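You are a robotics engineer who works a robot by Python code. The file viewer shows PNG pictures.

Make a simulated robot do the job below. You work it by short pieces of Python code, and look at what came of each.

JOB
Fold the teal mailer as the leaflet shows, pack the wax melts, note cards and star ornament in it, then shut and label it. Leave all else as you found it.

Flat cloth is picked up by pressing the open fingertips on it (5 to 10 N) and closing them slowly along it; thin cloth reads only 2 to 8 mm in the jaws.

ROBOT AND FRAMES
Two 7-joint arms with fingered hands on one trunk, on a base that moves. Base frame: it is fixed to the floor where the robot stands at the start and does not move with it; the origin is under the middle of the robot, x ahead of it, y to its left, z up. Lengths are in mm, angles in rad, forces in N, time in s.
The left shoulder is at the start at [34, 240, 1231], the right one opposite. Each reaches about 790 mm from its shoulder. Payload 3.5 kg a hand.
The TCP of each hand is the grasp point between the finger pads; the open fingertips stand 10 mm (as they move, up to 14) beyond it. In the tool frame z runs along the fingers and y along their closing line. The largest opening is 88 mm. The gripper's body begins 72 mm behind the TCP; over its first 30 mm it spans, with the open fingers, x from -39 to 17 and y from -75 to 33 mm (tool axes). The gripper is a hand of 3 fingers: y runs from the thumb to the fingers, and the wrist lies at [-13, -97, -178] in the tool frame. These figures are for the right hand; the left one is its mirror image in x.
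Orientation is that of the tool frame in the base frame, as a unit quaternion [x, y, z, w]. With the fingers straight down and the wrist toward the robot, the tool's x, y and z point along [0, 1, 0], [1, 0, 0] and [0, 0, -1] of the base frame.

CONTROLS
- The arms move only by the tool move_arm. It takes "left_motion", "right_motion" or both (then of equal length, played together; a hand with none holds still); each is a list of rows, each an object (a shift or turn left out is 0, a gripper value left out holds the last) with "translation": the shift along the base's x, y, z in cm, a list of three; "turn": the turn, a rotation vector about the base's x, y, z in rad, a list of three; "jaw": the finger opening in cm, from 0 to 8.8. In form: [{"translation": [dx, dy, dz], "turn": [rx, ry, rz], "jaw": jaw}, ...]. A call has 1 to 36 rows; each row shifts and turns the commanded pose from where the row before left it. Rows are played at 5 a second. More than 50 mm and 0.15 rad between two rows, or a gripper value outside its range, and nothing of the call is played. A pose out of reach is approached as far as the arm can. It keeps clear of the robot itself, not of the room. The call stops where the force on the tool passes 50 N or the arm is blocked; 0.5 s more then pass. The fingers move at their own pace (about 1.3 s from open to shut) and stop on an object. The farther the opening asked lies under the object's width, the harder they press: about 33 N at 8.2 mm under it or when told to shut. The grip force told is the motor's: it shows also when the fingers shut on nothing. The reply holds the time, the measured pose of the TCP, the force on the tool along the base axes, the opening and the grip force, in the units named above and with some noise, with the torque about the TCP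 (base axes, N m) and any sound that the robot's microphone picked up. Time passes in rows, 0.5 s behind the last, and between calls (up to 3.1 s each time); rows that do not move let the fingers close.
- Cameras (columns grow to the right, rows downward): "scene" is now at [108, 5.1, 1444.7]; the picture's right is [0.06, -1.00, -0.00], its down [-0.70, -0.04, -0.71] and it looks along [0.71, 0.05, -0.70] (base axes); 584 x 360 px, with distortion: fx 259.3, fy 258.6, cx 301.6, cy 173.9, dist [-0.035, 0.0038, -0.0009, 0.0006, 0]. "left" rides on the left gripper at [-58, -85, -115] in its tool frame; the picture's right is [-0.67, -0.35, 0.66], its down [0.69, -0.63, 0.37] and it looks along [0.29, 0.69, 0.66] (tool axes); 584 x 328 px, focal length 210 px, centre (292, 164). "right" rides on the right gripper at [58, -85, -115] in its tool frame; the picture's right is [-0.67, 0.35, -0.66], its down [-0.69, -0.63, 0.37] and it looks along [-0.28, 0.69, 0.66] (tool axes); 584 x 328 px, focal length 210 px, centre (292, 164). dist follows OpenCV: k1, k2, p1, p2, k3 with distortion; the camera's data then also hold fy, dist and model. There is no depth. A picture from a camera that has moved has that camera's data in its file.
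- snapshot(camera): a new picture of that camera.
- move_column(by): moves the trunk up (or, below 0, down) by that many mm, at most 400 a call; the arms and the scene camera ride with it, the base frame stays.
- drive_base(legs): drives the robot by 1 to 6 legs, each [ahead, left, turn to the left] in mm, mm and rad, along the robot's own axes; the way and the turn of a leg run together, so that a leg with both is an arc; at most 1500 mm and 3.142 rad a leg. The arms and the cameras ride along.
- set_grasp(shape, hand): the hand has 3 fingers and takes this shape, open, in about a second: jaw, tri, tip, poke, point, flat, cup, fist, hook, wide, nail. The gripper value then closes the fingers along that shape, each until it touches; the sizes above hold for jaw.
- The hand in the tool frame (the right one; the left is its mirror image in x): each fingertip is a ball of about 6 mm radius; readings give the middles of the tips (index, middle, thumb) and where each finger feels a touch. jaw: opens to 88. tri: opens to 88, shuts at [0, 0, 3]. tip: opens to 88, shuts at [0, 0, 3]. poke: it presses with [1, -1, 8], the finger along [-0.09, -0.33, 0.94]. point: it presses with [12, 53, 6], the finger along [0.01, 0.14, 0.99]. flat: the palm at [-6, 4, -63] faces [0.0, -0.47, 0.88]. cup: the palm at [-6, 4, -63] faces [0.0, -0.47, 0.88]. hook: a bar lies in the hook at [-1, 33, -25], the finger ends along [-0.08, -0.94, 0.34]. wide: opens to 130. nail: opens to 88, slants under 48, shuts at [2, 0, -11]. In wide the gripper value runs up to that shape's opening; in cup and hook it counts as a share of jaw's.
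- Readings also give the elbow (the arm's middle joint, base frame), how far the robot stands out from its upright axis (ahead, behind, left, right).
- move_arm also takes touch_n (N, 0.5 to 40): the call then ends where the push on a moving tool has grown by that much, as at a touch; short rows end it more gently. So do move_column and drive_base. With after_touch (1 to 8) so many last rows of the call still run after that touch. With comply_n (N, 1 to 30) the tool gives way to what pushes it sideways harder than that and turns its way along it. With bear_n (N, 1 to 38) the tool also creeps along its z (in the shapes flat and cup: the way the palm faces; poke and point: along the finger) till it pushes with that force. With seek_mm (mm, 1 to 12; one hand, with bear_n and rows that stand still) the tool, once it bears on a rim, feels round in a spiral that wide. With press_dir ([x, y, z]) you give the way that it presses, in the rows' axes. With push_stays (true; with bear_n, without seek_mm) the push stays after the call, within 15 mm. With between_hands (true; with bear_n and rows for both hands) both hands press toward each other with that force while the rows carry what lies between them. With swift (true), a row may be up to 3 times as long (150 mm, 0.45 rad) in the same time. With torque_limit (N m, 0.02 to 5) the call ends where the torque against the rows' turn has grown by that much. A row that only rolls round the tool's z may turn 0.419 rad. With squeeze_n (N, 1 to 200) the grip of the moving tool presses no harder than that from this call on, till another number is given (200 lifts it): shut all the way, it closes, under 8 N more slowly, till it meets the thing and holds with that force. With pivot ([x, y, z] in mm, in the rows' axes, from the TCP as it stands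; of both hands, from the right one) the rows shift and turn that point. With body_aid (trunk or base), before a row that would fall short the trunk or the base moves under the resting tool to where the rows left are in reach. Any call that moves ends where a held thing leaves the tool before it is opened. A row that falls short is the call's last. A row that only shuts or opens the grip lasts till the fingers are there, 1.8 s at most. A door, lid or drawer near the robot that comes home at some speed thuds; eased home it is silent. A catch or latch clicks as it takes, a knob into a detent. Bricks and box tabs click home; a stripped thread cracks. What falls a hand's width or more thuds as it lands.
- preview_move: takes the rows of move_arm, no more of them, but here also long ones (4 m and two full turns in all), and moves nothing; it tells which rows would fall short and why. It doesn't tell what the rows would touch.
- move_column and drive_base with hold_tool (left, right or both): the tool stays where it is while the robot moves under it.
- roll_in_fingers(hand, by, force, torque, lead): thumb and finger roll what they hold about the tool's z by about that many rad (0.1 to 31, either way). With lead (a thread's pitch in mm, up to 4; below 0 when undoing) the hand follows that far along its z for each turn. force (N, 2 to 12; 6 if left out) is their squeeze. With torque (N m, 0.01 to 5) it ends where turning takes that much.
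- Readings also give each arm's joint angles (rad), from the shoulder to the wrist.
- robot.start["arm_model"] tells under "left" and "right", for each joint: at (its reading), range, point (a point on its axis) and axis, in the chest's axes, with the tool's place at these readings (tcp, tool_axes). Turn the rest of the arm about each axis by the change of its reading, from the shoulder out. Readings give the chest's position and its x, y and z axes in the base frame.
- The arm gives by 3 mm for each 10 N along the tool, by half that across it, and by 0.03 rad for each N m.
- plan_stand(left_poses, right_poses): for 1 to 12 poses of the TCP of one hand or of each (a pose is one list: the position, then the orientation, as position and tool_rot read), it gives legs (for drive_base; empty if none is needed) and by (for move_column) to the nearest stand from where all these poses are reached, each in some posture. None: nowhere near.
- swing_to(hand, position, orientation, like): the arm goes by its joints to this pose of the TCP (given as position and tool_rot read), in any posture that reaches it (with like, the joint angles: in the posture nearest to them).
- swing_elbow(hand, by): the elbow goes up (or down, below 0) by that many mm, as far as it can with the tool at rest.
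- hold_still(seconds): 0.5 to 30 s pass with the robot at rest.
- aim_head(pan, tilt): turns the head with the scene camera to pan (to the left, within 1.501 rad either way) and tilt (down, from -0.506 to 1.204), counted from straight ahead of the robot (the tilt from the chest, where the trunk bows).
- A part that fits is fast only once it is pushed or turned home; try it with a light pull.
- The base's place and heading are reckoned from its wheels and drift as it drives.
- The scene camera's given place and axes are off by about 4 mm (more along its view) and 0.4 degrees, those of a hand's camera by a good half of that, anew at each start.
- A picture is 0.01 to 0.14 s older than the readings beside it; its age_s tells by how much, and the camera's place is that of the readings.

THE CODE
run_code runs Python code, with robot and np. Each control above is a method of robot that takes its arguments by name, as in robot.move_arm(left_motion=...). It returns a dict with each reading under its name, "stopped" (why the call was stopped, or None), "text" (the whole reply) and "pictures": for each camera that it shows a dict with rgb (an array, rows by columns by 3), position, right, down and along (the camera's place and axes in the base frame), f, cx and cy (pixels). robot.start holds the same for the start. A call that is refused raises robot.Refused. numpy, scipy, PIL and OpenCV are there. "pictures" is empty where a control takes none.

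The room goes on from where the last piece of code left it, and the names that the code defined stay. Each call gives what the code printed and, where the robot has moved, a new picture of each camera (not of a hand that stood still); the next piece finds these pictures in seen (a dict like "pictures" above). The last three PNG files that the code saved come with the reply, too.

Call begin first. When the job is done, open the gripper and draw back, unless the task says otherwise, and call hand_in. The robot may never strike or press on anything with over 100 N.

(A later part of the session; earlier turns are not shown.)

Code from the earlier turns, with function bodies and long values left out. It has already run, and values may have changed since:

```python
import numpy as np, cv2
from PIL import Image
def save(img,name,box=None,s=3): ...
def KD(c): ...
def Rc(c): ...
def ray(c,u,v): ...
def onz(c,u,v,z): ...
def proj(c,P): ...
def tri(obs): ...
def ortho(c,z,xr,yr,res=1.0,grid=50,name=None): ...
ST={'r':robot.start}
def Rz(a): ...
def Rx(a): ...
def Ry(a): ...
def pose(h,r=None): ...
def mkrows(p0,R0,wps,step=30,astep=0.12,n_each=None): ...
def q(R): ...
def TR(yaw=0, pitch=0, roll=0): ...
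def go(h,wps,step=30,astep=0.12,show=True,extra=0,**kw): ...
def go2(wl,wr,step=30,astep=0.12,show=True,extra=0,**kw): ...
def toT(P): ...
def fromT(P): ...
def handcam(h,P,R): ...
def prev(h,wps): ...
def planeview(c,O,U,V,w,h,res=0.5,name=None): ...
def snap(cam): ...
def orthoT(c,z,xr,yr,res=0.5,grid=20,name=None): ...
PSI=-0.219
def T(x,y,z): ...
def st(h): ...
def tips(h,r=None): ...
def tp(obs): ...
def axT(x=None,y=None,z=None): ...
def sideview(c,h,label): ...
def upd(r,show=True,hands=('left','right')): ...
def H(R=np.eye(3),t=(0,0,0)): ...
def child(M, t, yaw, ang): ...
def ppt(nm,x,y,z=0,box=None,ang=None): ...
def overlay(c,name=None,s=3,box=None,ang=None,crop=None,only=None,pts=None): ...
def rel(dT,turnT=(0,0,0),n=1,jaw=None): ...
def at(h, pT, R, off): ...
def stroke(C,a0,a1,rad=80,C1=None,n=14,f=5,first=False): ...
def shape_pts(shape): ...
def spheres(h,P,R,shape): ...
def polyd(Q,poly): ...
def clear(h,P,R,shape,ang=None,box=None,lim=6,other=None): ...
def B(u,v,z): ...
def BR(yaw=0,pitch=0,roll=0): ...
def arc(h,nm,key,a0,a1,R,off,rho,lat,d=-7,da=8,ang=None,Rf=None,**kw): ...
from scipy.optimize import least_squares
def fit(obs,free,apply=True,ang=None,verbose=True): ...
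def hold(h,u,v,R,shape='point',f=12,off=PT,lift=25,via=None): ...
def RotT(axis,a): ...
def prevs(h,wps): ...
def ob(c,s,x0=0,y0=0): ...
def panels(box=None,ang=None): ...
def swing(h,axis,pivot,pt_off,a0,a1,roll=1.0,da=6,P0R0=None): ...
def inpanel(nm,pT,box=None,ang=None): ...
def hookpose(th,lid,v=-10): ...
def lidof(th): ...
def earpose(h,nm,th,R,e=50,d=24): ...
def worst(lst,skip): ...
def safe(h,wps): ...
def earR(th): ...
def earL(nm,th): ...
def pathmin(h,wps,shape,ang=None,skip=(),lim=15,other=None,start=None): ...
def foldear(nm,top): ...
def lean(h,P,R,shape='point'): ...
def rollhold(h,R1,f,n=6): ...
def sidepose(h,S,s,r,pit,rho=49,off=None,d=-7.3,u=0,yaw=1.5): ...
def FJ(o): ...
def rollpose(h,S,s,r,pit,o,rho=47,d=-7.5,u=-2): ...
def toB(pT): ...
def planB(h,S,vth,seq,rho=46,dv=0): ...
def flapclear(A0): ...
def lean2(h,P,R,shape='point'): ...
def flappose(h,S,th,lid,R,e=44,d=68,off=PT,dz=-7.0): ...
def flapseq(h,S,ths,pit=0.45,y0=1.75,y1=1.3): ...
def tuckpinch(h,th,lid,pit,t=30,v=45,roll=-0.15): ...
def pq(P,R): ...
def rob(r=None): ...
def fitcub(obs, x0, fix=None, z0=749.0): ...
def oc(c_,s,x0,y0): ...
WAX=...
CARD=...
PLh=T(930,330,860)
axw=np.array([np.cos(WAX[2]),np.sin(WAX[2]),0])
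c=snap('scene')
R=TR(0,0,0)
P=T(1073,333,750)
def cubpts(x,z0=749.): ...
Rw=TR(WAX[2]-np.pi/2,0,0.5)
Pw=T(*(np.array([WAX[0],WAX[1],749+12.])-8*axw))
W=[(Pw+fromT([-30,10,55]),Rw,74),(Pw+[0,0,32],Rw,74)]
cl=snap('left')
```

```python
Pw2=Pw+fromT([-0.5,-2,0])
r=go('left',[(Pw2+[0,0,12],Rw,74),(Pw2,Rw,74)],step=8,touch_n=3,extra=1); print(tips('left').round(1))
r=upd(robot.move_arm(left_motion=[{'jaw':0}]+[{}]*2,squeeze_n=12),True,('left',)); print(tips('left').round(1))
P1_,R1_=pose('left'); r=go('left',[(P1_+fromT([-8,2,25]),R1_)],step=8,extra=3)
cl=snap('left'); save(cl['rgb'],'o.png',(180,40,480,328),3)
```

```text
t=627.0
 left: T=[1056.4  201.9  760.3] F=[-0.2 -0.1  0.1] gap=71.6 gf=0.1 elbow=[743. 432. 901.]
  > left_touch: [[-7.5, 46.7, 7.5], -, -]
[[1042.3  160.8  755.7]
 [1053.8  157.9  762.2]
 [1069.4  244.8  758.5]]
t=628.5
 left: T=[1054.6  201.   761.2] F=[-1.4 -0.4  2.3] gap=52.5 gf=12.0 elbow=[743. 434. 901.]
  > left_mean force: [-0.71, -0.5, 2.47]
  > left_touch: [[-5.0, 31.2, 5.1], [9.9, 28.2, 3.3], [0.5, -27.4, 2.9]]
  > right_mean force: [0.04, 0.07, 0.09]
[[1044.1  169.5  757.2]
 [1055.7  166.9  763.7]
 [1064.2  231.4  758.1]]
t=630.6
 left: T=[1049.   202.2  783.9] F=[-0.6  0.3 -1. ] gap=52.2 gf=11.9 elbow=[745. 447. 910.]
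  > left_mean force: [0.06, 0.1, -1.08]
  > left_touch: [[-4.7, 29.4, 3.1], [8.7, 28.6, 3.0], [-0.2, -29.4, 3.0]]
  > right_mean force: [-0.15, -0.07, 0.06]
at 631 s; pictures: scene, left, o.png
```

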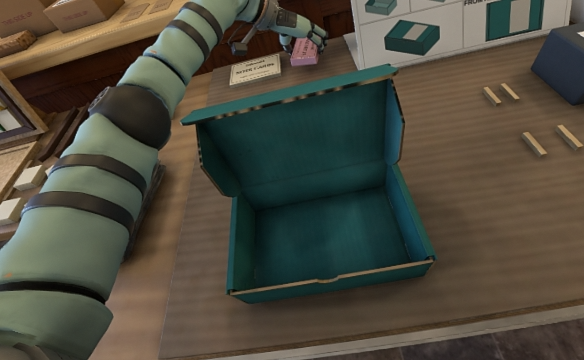

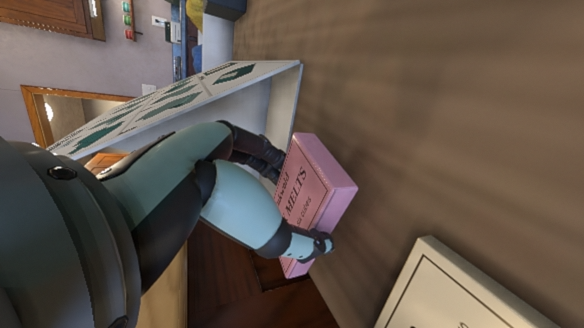

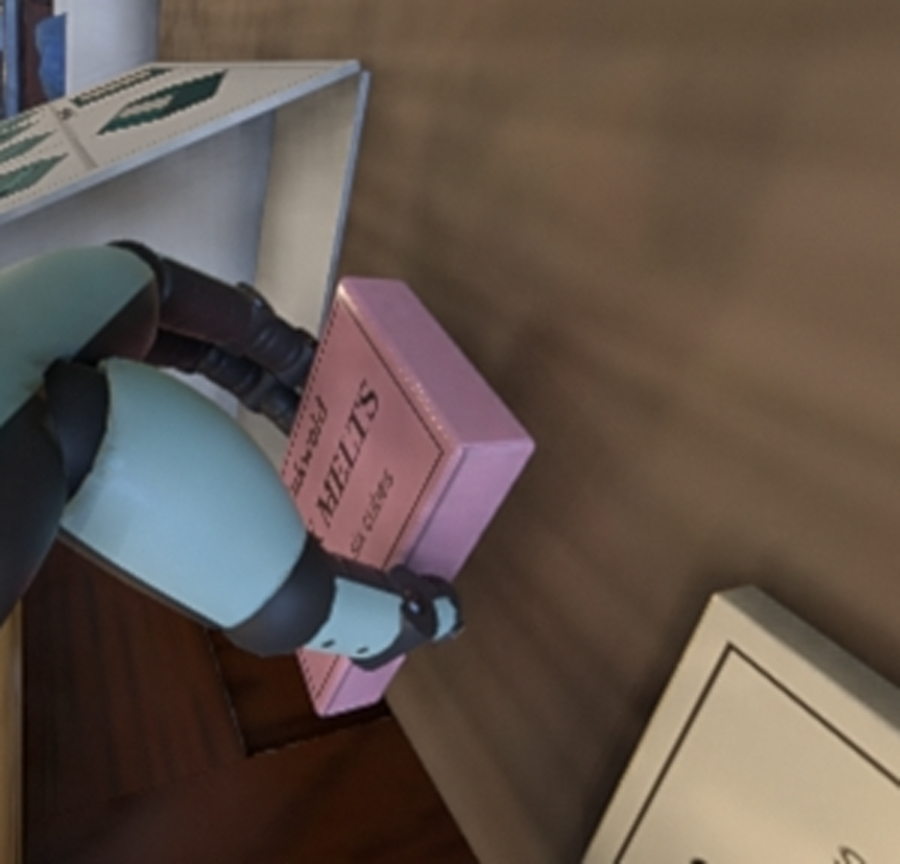

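```python
def fitheld(obs,x0,dims):
    # 6-dof cuboid in T frame
    def M(x): return Rz(x[3])@Ry(x[4])@Rx(x[5])
    def res(x): return np.concatenate([proj(c_,fromT(M(x)@np.array([s[0]*dims[0]/2,s[1]*dims[1]/2,(s[2]-.5)*dims[2]])+x[:3]))[0]-np.array(uv) for c_,s,uv in obs])
    s=least_squares(res,np.array(x0,float),loss='soft_l1'); x=s.x
    print(x[:3].round(1),x[3:].round(3),np.hypot(*res(x).reshape(-1,2).T).round(1)); return T(*x[:3]),Rz(PSI)@M(x)
b_=oc(cl,3,180,40)
Cw,Mw=fitheld([b_((-1,-1,1),340,278),b_((-1,-1,0),402,280),b_((-1,1,1),457,445),b_((-1,1,0),536,444),b_((1,1,1),316,716),b_((1,1,0),380,704)],[1057,200,781,-0.26,0,0],WAX[3:6])
P1_,R1_=pose('left'); wrel=(R1_.T@(Cw-P1_),R1_.T@Mw); print(wrel[0].round(1))
Rc_=TR(-1.57,0,0.5)
W=[(T(1000,260,830),R1_),(T(900,400,880),Rc_)]
safe('left',W); r=go('left',W,step=20)
r=upd(robot.move_column(by=300,hold_tool='left')); rob()
upd(robot.aim_head(pan=0.4,tilt=0.8),False)
```

```text
[1054.9  199.9  781.3] [-0.246  0.002  0.008] [0.5 0.5 0.6 0.8 1.  0.9]
[4.3 0.7 5.3]
t=634.0
 left: T=[898.5 401.3 881.3] F=[ 0.6  0.7 -1.6] gap=51.9 gf=12.0 elbow=[ 599.  679. 1023.]
  > left_touch: [[-5.0, 29.6, 3.0], [9.7, 29.0, 3.5], [0.4, -29.0, 2.8]]
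t=639.1
 left: T=[898.3 402.1 879.5] F=[ 0.8 -0.3 -0.3] gap=52.0 gf=12.1 elbow=[ 591.  626. 1163.]
 right: T=[ 403.4 -107.8 1258.8] F=[ 0.3  0.4 -0.4] gap=80.7 gf=0.0 elbow=[ -27. -151. 1374.]
  > left_touch: [[-6.0, 28.9, 3.6], [9.3, 29.6, 3.6], [0.5, -28.8, 2.9]]
axis T [179.  327.7] heading -0.512 chest [ 164.  334. 1256.] shL [ 320.  522. 1254.] shR [  85.  104. 1255.] travel [-329.0, 125.0] out [627.0, 261.0, 535.0, 594.0]
at 640 s; pictures: scene, right, left
```

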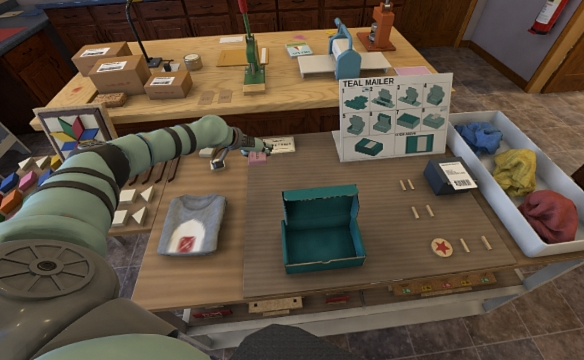

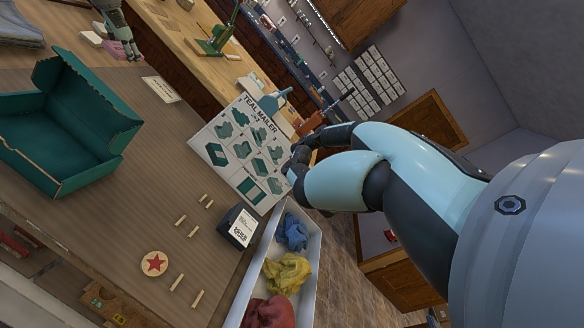

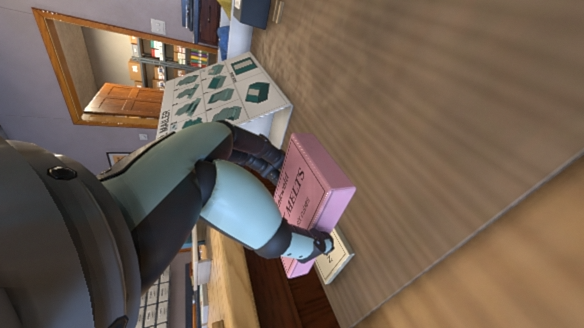

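```python
Rc_=BR(-1.57,0,0.5)
W=[(T(860,420,875),Rc_),(T(560,420,865),Rc_),(T(555,232,850),Rc_)]
print(prevs('left',W)); print(pathmin('left',W,('jaw',52),lim=30))
Pin=T(*B(0,0,2+8.7))-Rc_@wrel[0]
print(prevs('left',W+[(Pin+[0,0,80],Rc_),(Pin,Rc_)])); print(pathmin('left',[(Pin+[0,0,80],Rc_),(Pin,Rc_)],('jaw',70),lim=20,start=W[-1]))
```

```text
every row is in reach
{'front': ('idx3', 26.8, 2)}
every row is in reach
{'base': ('idx3', 1.0, 1), 'table': ('idx3', 3.0, 1), 'front': ('palm', 12.7, 1)}
at 640 s; pictures: scene
```

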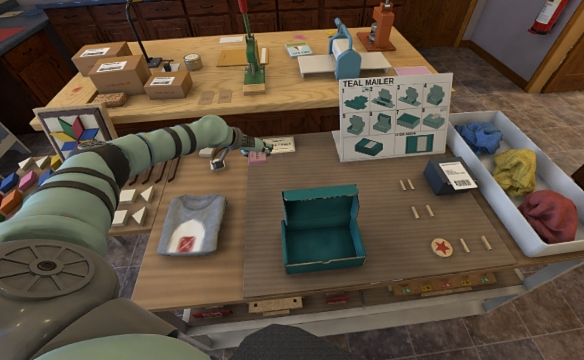

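```python
r=go('left',W,step=25,extra=2)
cl=snap('left'); c=snap('scene'); overlay(cl,'o.png',2); overlay(c,'o1.png',5,crop=(250,160,400,290))
```

```text
t=646.2
 left: T=[557.1 231.9 850.8] F=[-0.1  0.1 -0.7] gap=52.0 gf=11.5 elbow=[ 452.  614. 1001.]
  > left_mean force: [-0.1, -0.08, -0.92]
  > left_touch: [[-5.1, 29.1, 3.8], [10.3, 28.9, 2.7], [0.1, -28.8, 3.0]]
  > right_mean force: [0.02, 0.06, -0.23]
at 646 s; pictures: scene, left, o.png, o1.png
```

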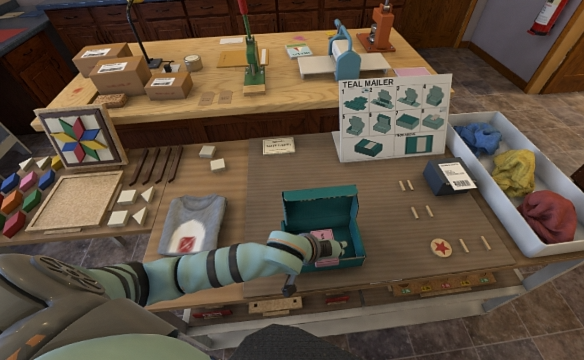

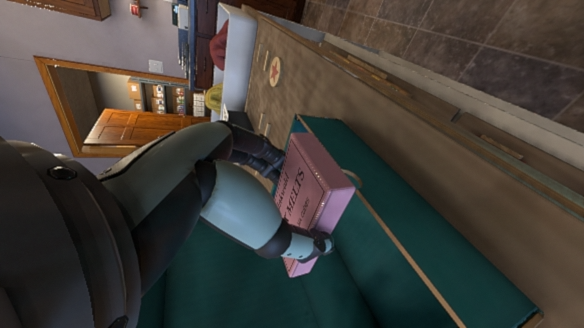

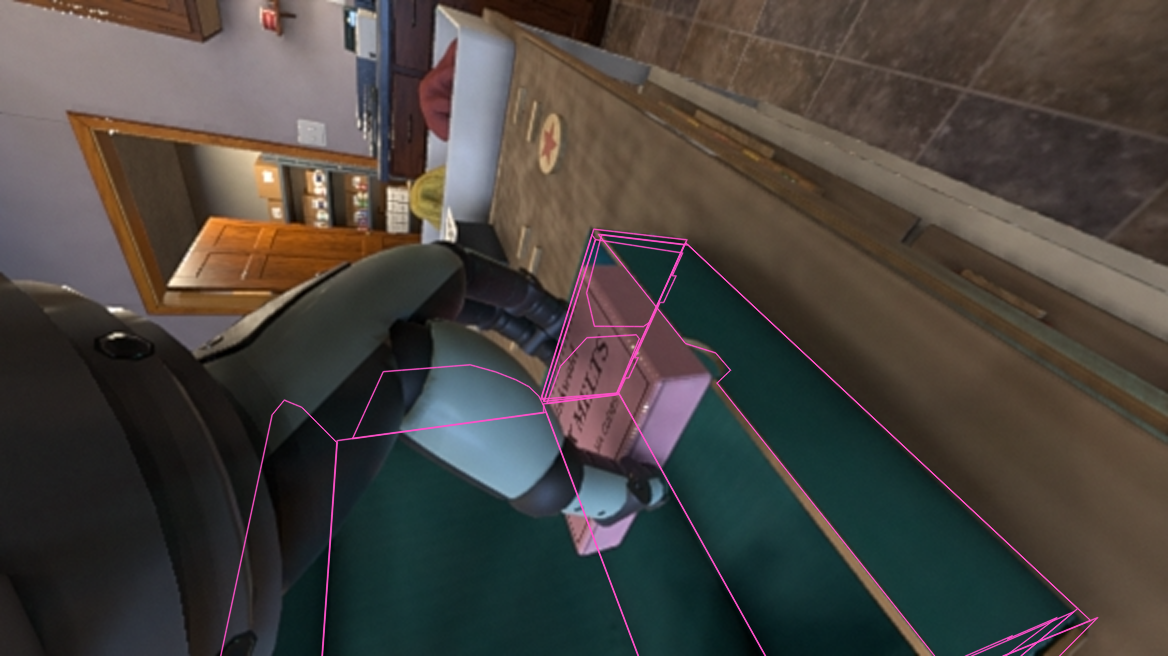

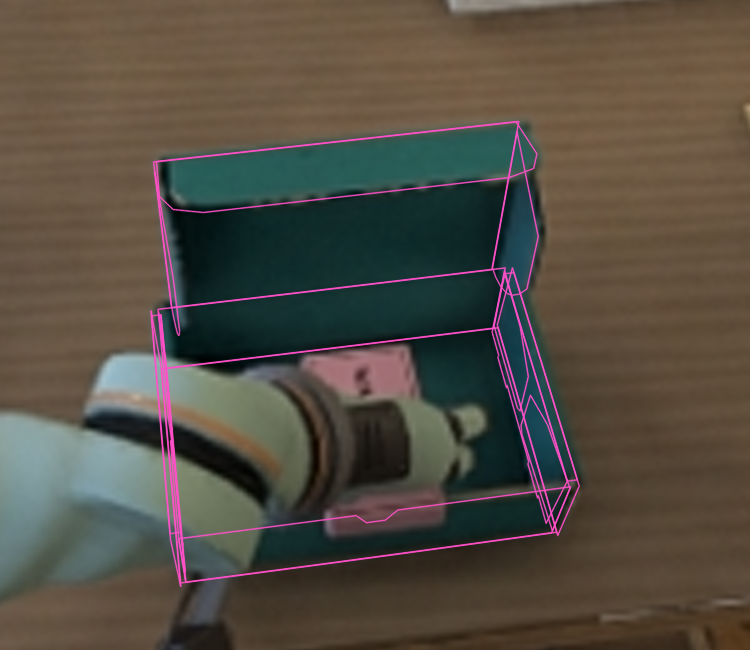

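```python
r=go('left',[(Pin+[0,0,82],Rc_),(Pin+[0,0,10],Rc_)],step=15,show=False)
r=go('left',[(Pin+[0,0,-3],Rc_)],step=3,touch_n=2.5); print(toB(toT(pose('left')[0]+Rc_@wrel[0])).round(1))
r=upd(robot.move_arm(left_motion=[{'jaw':7.2}]+[{}]*2),False)
P1_,R1_=pose('left')
W=[(P1_+[0,0,85],R1_),(T(555,232,870),R1_)]
safe('left',W); r=go('left',W,step=20,extra=1)
cl=snap('left'); c=snap('scene'); overlay(cl,'o.png',2,only=['base']); overlay(c,'o1.png',5,crop=(250,160,400,290),only=['base'])
```

```text
> stopped in row 5 (left hand): the force on the tool changed by as much as was asked; the commanded pose now lies on the row's line, as far along as the tool got
t=649.9
 left: T=[601.6 231.5 764.2] F=[-0.3 -0.3  0.3] gap=51.6 gf=12.5 elbow=[455. 595. 997.]
  > left_touch: [[-5.3, 28.8, 3.2], [9.3, 29.6, 2.6], [-1.1, -29.4, 2.8]]
  > stopped in row 5 (left hand): the force on the tool changed by as much as was asked; the commanded pose now lies on the row's line, as far along as the tool got
[-1.1  0.5 12.6]
t=653.7
 left: T=[555.4 232.3 869.9] F=[ 0.3 -1.   0.3] gap=71.9 gf=0.0 elbow=[447. 610. 998.]
at 654 s; pictures: scene, left, o.png, o1.png
```

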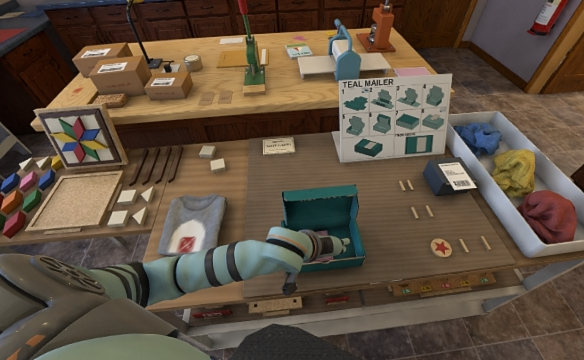

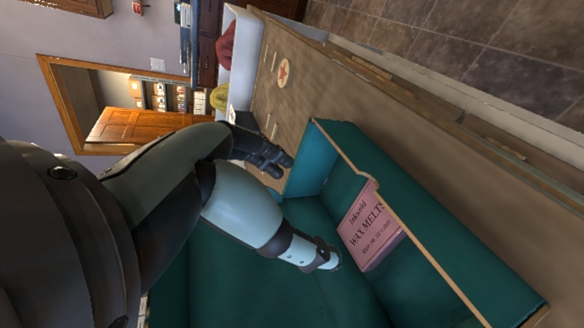

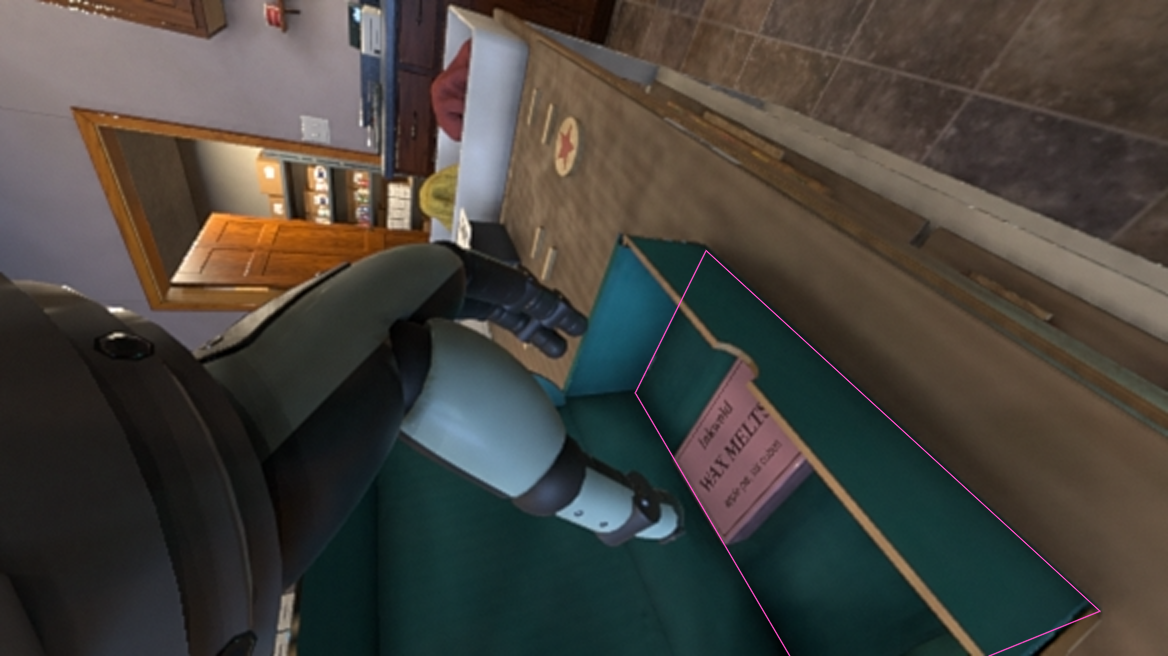

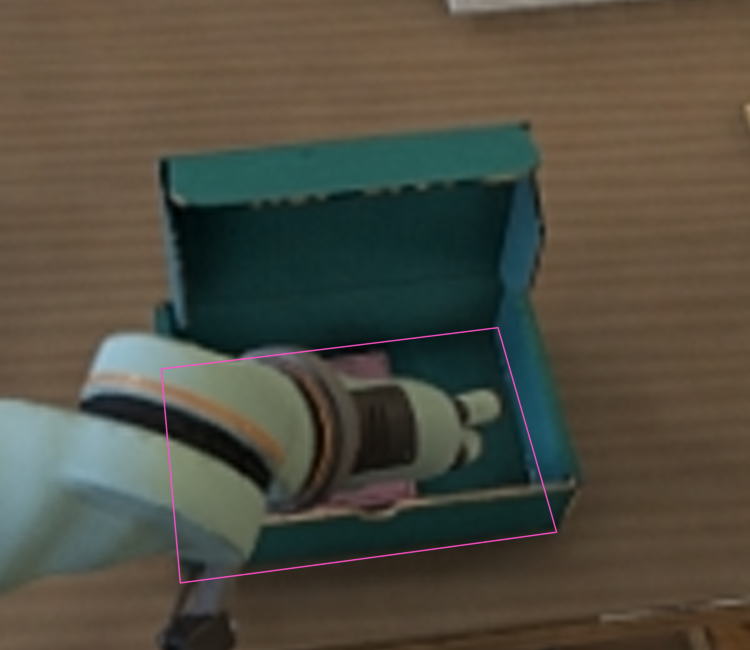

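```python
W=[(T(570,420,880),TR(-1.2,0,0.3)),(T(760,440,890),TR(-0.6,0.1,0.1)),(T(900,400,860),TR(-0.15,0.1,0))]
print(pathmin('left',W,('jaw',72),lim=30)); safe('left',W); r=go('left',W,step=30)
r=upd(robot.set_grasp(shape='wide',hand='left'),False); print(r['left_fingertips'],r['left_finger_gap'])
for o_ in (110,100,90,84):
    r=upd(robot.move_arm(left_motion=[{'jaw':o_/10}]+[{}]*2),False); print(o_,r['left_fingertips'],r['left_finger_gap'])
r=upd(robot.move_arm(left_motion=[{'jaw':10.6}]),False)
r=upd(robot.move_column(by=-290,hold_tool='left')); rob()
upd(robot.aim_head(pan=0.45,tilt=0.4),False)
```

```text
{}
t=658.0
 left: T=[898.8 398.8 859.1] F=[ 0.6  0.  -0.1] gap=71.9 gf=0.1 elbow=[ 539.  576. 1055.]
[[-5.2, 70.2, -12.3], [9.2, 68.8, -10.2], [0.8, -69.7, -10.8]] 128.9
110 [[-5.2, 61.3, -3.7], [8.8, 60.3, -2.9], [0.1, -61.3, -3.6]] 108.5
100 [[-5.4, 55.0, -1.6], [9.1, 55.4, 0.0], [-0.4, -55.6, -2.1]] 100.5
90 [[-5.0, 49.5, 1.7], [9.3, 51.2, 2.3], [0.2, -51.5, 1.5]] 89.1
84 [[-5.5, 46.9, 2.9], [9.0, 48.2, 2.3], [0.0, -48.1, 2.0]] 83.8
t=673.7
 left: T=[900.8 398.1 862.4] F=[0.1 0.1 0.5] gap=102.0 gf=0.1 elbow=[651. 603. 846.]
 right: T=[ 404.4 -108.  1001.9] F=[ 1.2  0.2 -0.3] gap=80.7 gf=0.1 elbow=[  39. -216.  978.]
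  > the left forearm leant on something, up to 45 N
  > stops so far: 1
  > stopped: the arm was blocked (left forearm on something outside, left, 0.78 m up); the commanded pose is now the measured one
axis T [179.  327.8] heading -0.512 chest [249. 287. 987.] shL [403. 476. 971.] shR [167.  57. 971.] travel [-81.0, 374.0] out [659.0, 261.0, 548.0, 609.0]
  > stops so far: 1
at 675 s; pictures: scene, right, left
```

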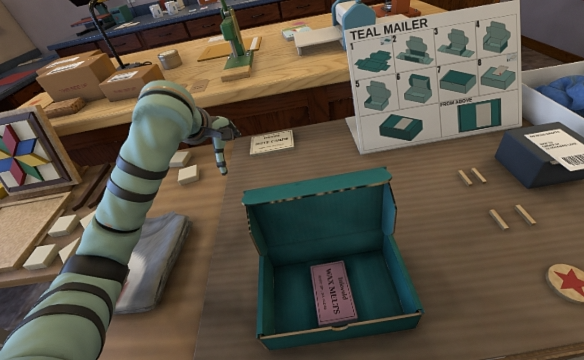

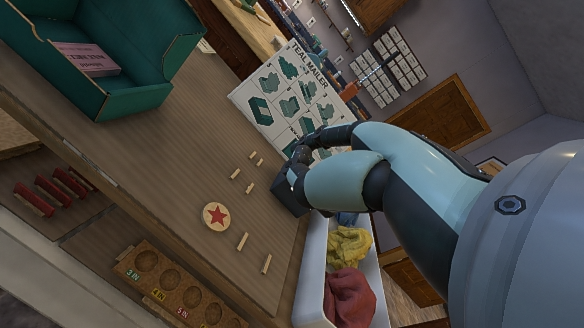

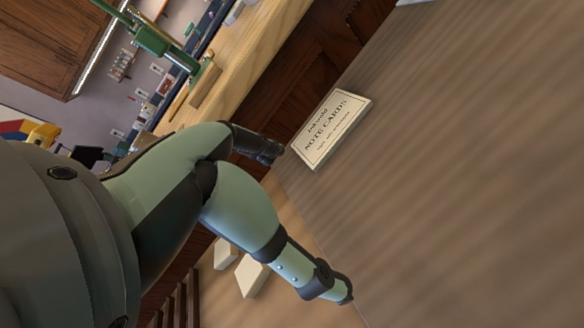

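```python
r=upd(robot.move_column(by=70,hold_tool='left')); rob()
r=upd(robot.swing_elbow(hand='left',by=220)); rob()
c=snap('scene'); save(c['rgb'],'o.png',None,2); orthoT(c,775,(560,940),(440,820),0.5,40,'o1.png');
```

```text
t=676.8
 left: T=[900.2 398.9 860.2] F=[ 0.7 -0.5  0.3] gap=101.9 gf=0.1 elbow=[604. 602. 890.]
 right: T=[ 405.2 -109.4 1070.3] F=[ 0.7 -0.4 -0.6] gap=80.7 gf=0.0 elbow=[  14. -199. 1079.]
  > the left forearm leant on something, up to 9 N
  > stops so far: 1
axis T [179.  327.7] heading -0.512 chest [ 219.  303. 1068.] shL [ 373.  491. 1057.] shR [ 138.   73. 1057.] travel [-151.0, 304.0] out [658.0, 261.0, 521.0, 606.0]
t=678.7
 left: T=[899.3 400.5 862.3] F=[-0.5  0.6 -0.2] gap=101.8 gf=0.0 elbow=[ 627.  658. 1107.]
 right: T=[ 404.2 -109.7 1072.6] F=[-0.1  0.1  0.4] gap=80.7 gf=0.1 elbow=[  13. -202. 1080.]
  > stops so far: 1
axis T [179.  327.7] heading -0.512 chest [ 218.  303. 1066.] shL [ 373.  491. 1055.] shR [ 137.   73. 1055.] travel [-151.0, 304.0] out [657.0, 261.0, 580.0, 606.0]
at 679 s; pictures: scene, right, o.png, o1.png
```

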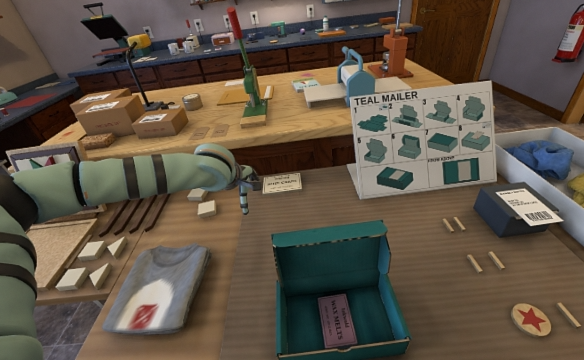

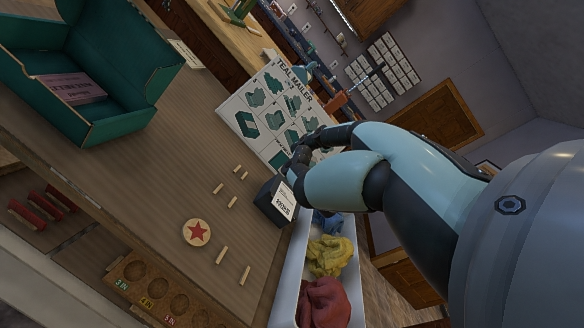

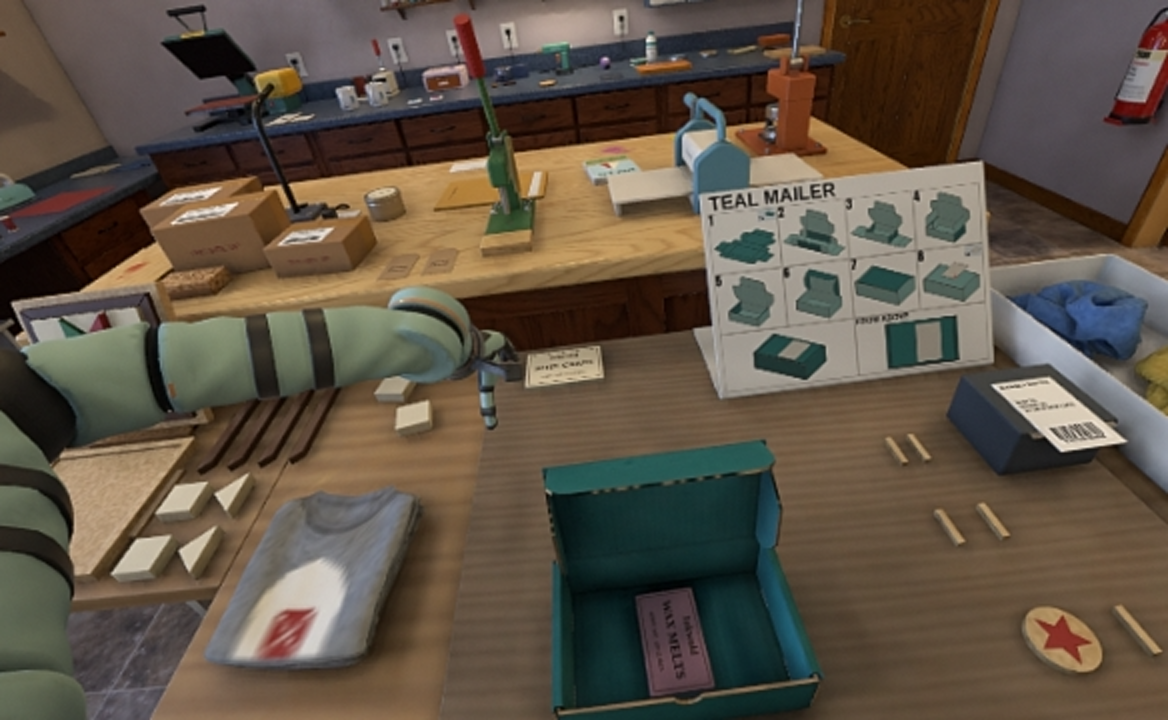

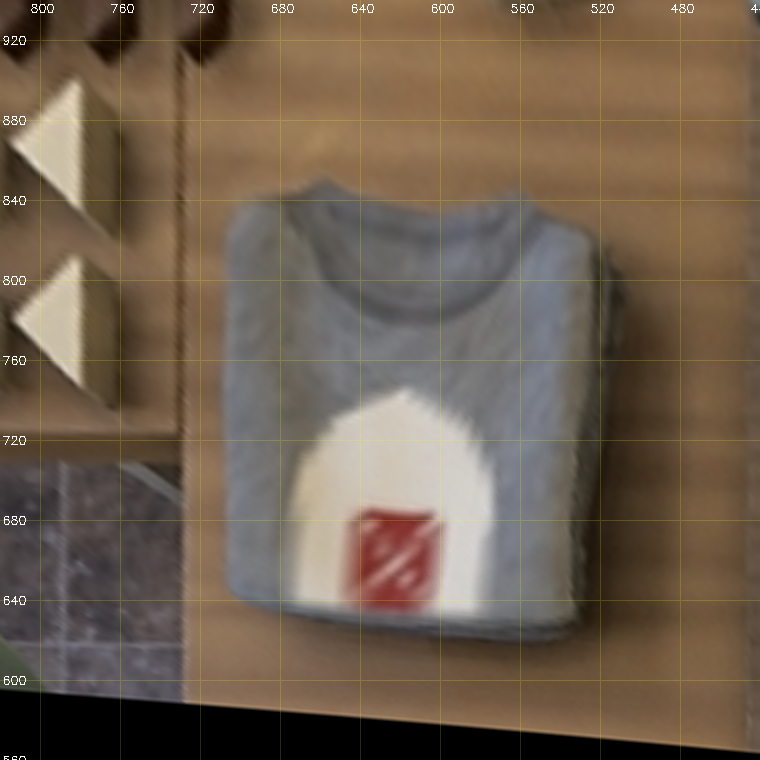

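```python
a1=orthoT(robot.start['pictures']['scene'],775,(560,940),(440,820),0.75,40); a2=orthoT(c,775,(560,940),(440,820),0.75,40)
Image.fromarray(np.hstack([a1,a2])).save('o1.png')
def elb(h='left'): return toT(ST['r'][h+'_elbow']).round()
W=[(T(985,360,830),TR(-0.05,0.05,0))]; safe('left',W); r=go('left',W,step=20)
for k in range(3):
    if elb()[2]<960: r=upd(robot.swing_elbow(hand='left',by=100),False)
    r=upd(robot.move_column(by=-38,hold_tool='left'),False); print(elb(),r['stopped'])
rob()
R=TR(0,0,0); P=T(1073,332,757); print(prevs('left',[(P+[0,0,35],R),(P,R)])[:150])
```

```text
> stops so far: 1
t=681.1
 left: T=[986.  359.4 829. ] F=[-0.9  0.9 -0.3] gap=101.8 gf=0.1 elbow=[ 675.  571. 1066.]
  > stops so far: 1
  > stops so far: 1
[ 681.  586. 1045.] None
  > stops so far: 1
[ 685.  593. 1018.] None
  > stops so far: 1
[693. 598. 989.] None
axis T [179.  327.7] heading -0.512 chest [271. 275. 931.] shL [423. 464. 912.] shR [187.  46. 912.] travel [-37.0, 418.0] out [750.0, 261.0, 558.0, 609.0]
every row is in reach
at 685 s; pictures: scene, right, left, o1.png
```

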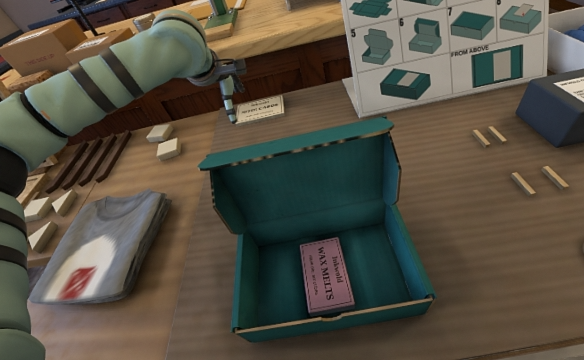

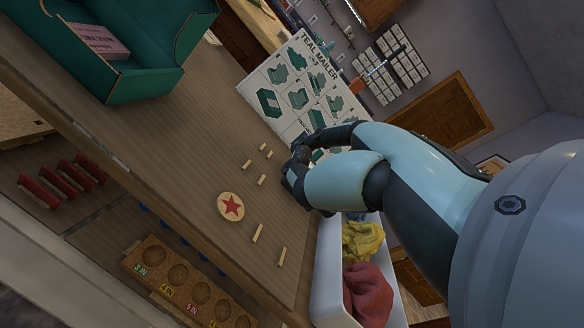

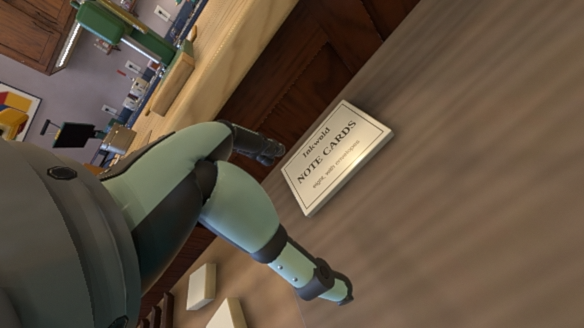

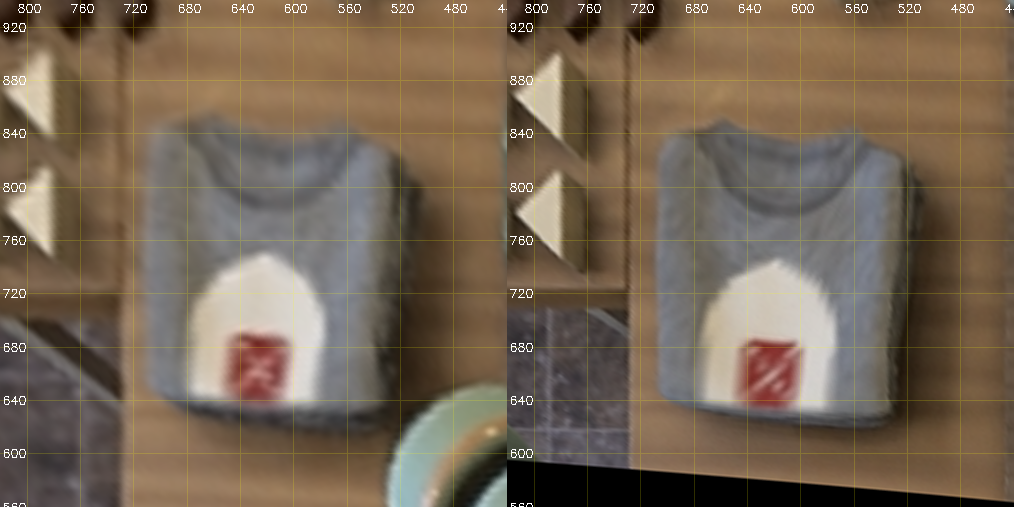

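```python
Rk=TR(0,0,0); Pk=T(1073,332,757.8)
W=[(Pk+fromT([-15,5,45]),Rk,106),(Pk+[0,0,25],Rk,106)]; safe('left',W); r=go('left',W,step=20,extra=2); print(tips('left').round(1))
cl=snap('left'); overlay(cl,'o.png',3,only=[],pts=cubpts(CARD),crop=(200,40,520,328))
```

```text
> stops so far: 1
t=687.1
 left: T=[1073.4  333.   781.8] F=[ 1.1 -0.5  0.5] gap=101.8 gf=0.1 elbow=[735. 506. 946.]
  > left_mean force: [-0.04, 0.1, -0.12]
  > right_mean force: [0.05, -0.1, -0.06]
  > stops so far: 1
[[1129.8  328.   782.6]
 [1132.4  342.1  783.8]
 [1013.9  333.6  785.9]]
at 687 s; pictures: scene, left, o.png
```

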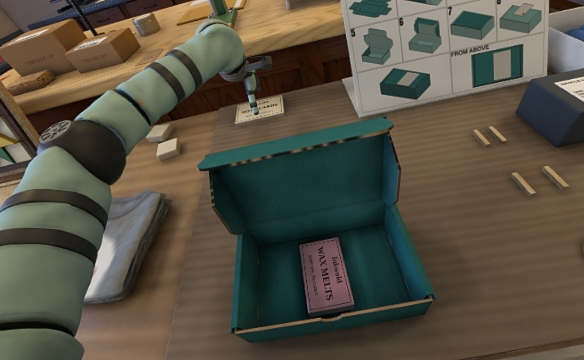

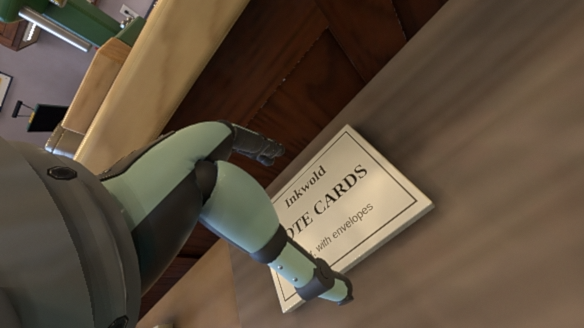

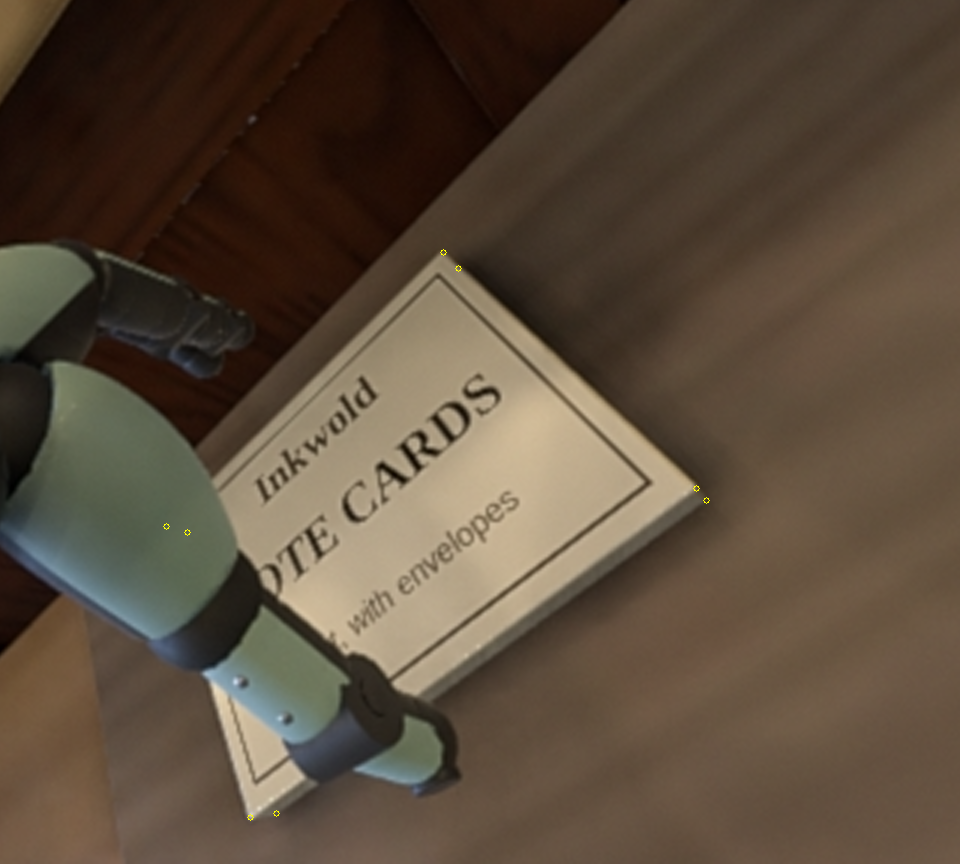

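```python
r=go('left',[(Pk+[0,0,8],Rk,106),(Pk+[0,0,-0.5],Rk,106)],step=6,touch_n=3,extra=1); print(tips('left').round(1))
r=upd(robot.move_arm(left_motion=[{'jaw':0}]+[{}]*2,squeeze_n=14),True,('left',)); print(tips('left').round(1))
P1_,R1_=pose('left'); r=go('left',[(P1_+fromT([-5,0,22]),R1_)],step=6,extra=3)
cl=snap('left'); save(cl['rgb'],'o.png',(180,60,480,328),3)
```

```text
> stops so far: 1
t=688.5
 left: T=[1073.8  331.   756.4] F=[0.  0.3 0.4] gap=101.8 gf=0.1 elbow=[736. 507. 937.]
  > stops so far: 1
[[1130.2  326.   757.2]
 [1132.8  340.2  758.4]
 [1014.3  331.7  760.5]]
t=690.0
 left: T=[1072.7  330.   758.4] F=[ 1.7 -0.4  2.5] gap=89.5 gf=0.0 elbow=[736. 507. 937.]
  > left_mean force: [0.42, -0.06, 1.81]
  > left_touch: [-, [7.9, 48.5, 8.7], -]
  > right_mean force: [-0.18, -0.09, 0.05]
  > stops so far: 1
[[1120.9  325.9  755.4]
 [1119.8  339.3  756.1]
 [1017.8  330.   758.2]]
  > stops so far: 1
t=691.9
 left: T=[1067.5  331.3  778.6] F=[0.5 0.2 0.1] gap=44.4 gf=0.0 elbow=[731. 514. 941.]
  > left_mean force: [0.11, 0.02, 0.04]
  > right_mean force: [0.07, 0.29, 0.09]
  > stops so far: 1
at 692 s; pictures: scene, left, o.png
```

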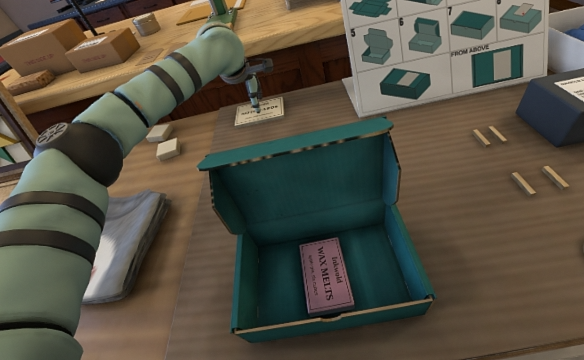

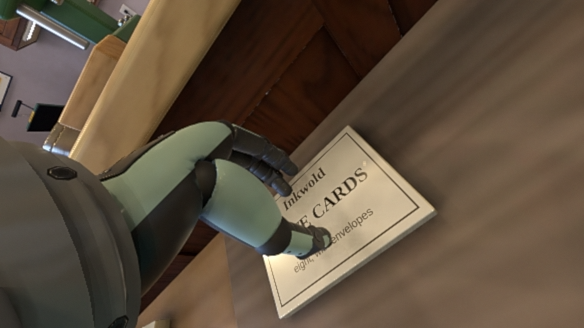

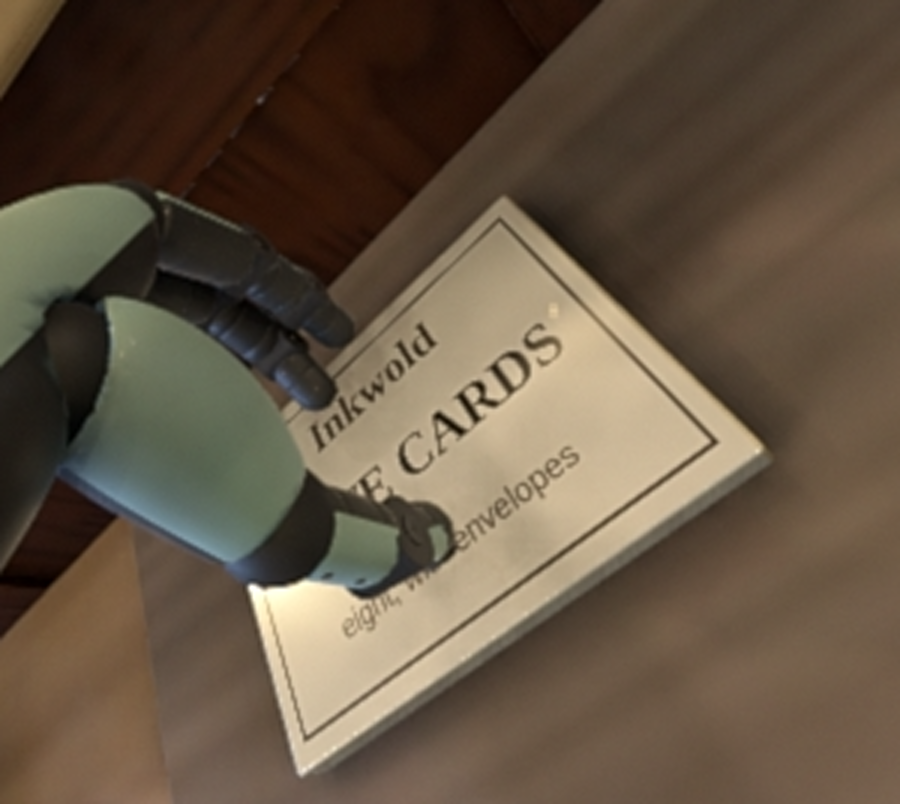

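```python
b_=oc(cl,3,180,60)
CARD=fitcub([b_((1,-1,1),504,196),b_((-1,-1,1),765,448),b_((-1,-1,0),773,461),b_((-1,1,1),300,776)],CARD,fix={3:89.2,4:127.5,5:9.7})
r=upd(robot.move_arm(left_motion=[{'jaw':10.6}]+[{}]*3),False); print(r['left_finger_gap'])
Rk=TR(CARD[2],0.022,0); Pk=T(CARD[0],CARD[1]-1,757.8)
r=go('left',[(Pk+[0,0,18],Rk),(Pk+[0,0,6],Rk),(Pk,Rk)],step=6,touch_n=3,extra=1); print(tips('left').round(1))
r=upd(robot.move_arm(left_motion=[{'jaw':7.0}]+[{}]*8,squeeze_n=14),True,('left',)); print(tips('left').round(1))
```

```text
[1063.24  333.1    -0.01   89.2   127.5     9.7 ] [0.2 0.4 0.6 0.3]
  > stops so far: 1
107.5
  > stops so far: 1
t=696.4
 left: T=[1063.1  332.8  758.1] F=[ 0.2 -0.1  0.1] gap=107.5 gf=0.0 elbow=[728. 525. 937.]
  > stops so far: 1
[[1121.1  326.5  761.9]
 [1122.8  341.   762.4]
 [1004.1  332.9  761.3]]
t=699.0
 left: T=[1063.4  332.   760.9] F=[1.8 0.  3.9] gap=84.2 gf=13.5 elbow=[730. 522. 938.]
  > left_mean force: [0.87, -0.23, 1.61]
  > left_touch: [[-5.4, 44.0, 0.6], [8.9, 43.5, 2.9], [-0.3, -45.0, -0.8]]
  > right_mean force: [0.06, 0.05, 0.04]
  > stops so far: 1
[[1111.6  326.5  759.3]
 [1111.7  340.4  759.6]
 [1014.8  332.5  757.8]]
at 699 s; pictures: scene, left
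```

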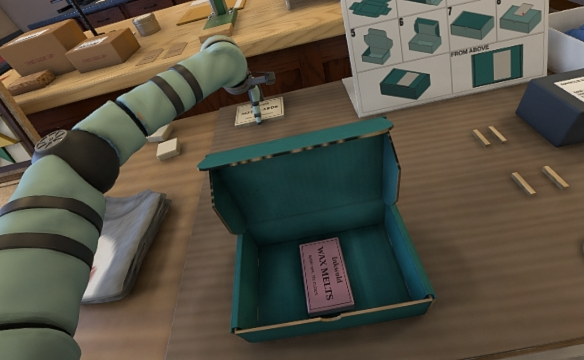

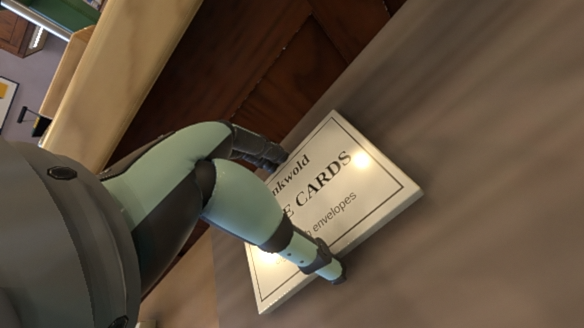

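```python
r=upd(robot.move_arm(left_motion=[{'jaw':9.6}]+[{}]*3),False); print(r['left_finger_gap'],tips('left').round(1))
r=upd(robot.move_arm(left_motion=rel([0,0,-7],n=5),touch_n=2),True,('left',)); print(tips('left').round(1))
```

```text
> stops so far: 1
94.3 [[1117.2  328.1  758.4]
 [1117.   341.8  757.5]
 [1008.8  334.4  757.4]]
t=702.4
 left: T=[1063.1  331.5  754.8] F=[-1.6 -0.1  1.5] gap=96.3 gf=0.1 elbow=[731. 521. 937.]
  > left_touch: [-, -, [0.2, -54.5, 5.6]]
  > stops so far: 1
  > stopped in row 5 (left hand): the force on the tool changed by as much as was asked; the commanded pose now lies on the row's line, as far along as the tool got
[[1116.1  325.9  755.2]
 [1116.7  339.9  754.9]
 [1007.9  332.5  754.5]]
at 702 s; pictures: scene, left
```

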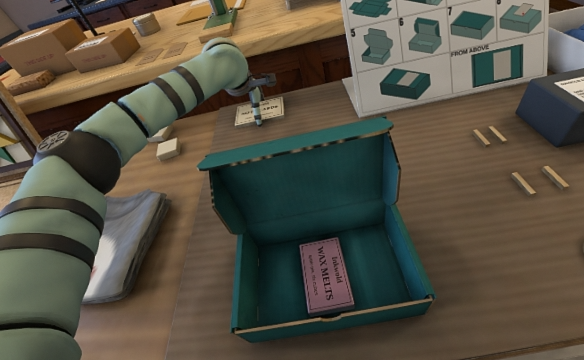

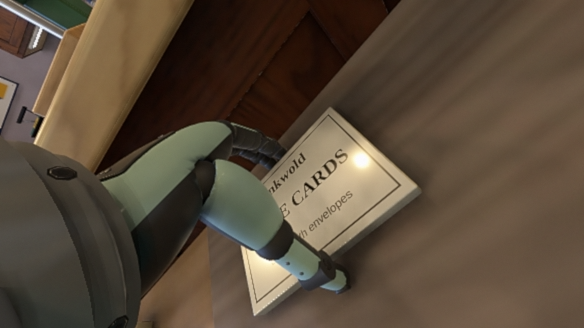

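```python
r=upd(robot.move_arm(left_motion=[{'jaw':7.0,'translation':[0,0,0.08]}]+[{}]*8,squeeze_n=14),True,('left',)); print(tips('left').round(1))
if r['left_gripper_force']>8 and r['left_finger_gap']>78:
    P1_,R1_=pose('left'); r=go('left',[(P1_+fromT([-3,0,20]),R1_)],step=4,extra=4)
cl=snap('left'); save(cl['rgb'],'o.png',(180,60,480,328),3)
```

```text
t=704.3
 left: T=[1062.6  332.3  757.1] F=[-0.2 -0.2  4.7] gap=82.2 gf=13.9 elbow=[731. 521. 937.]
  > left_mean force: [-0.3, -0.01, 3.49]
  > left_touch: [[-5.7, 44.6, -1.3], [9.0, 46.0, 2.5], [0.5, -44.1, -2.1]]
  > right_mean force: [-0.04, 0.14, -0.05]
  > stops so far: 1
[[1111.6  326.5  756.1]
 [1112.3  340.8  755.1]
 [1013.3  332.1  755.3]]
  > stops so far: 1
t=706.4
 left: T=[1060.7  331.9  774.6] F=[ 0.2 -0.4 -1.2] gap=82.3 gf=13.5 elbow=[729. 525. 947.]
  > left_mean force: [-0.03, 0.28, -0.33]
  > left_touch: [[-5.2, 44.9, -0.7], [9.0, 45.1, 2.6], [-0.2, -43.4, -1.9]]
  > right_mean force: [0.38, -0.18, 0.14]
  > stops so far: 1
at 706 s; pictures: scene, left, o.png
```

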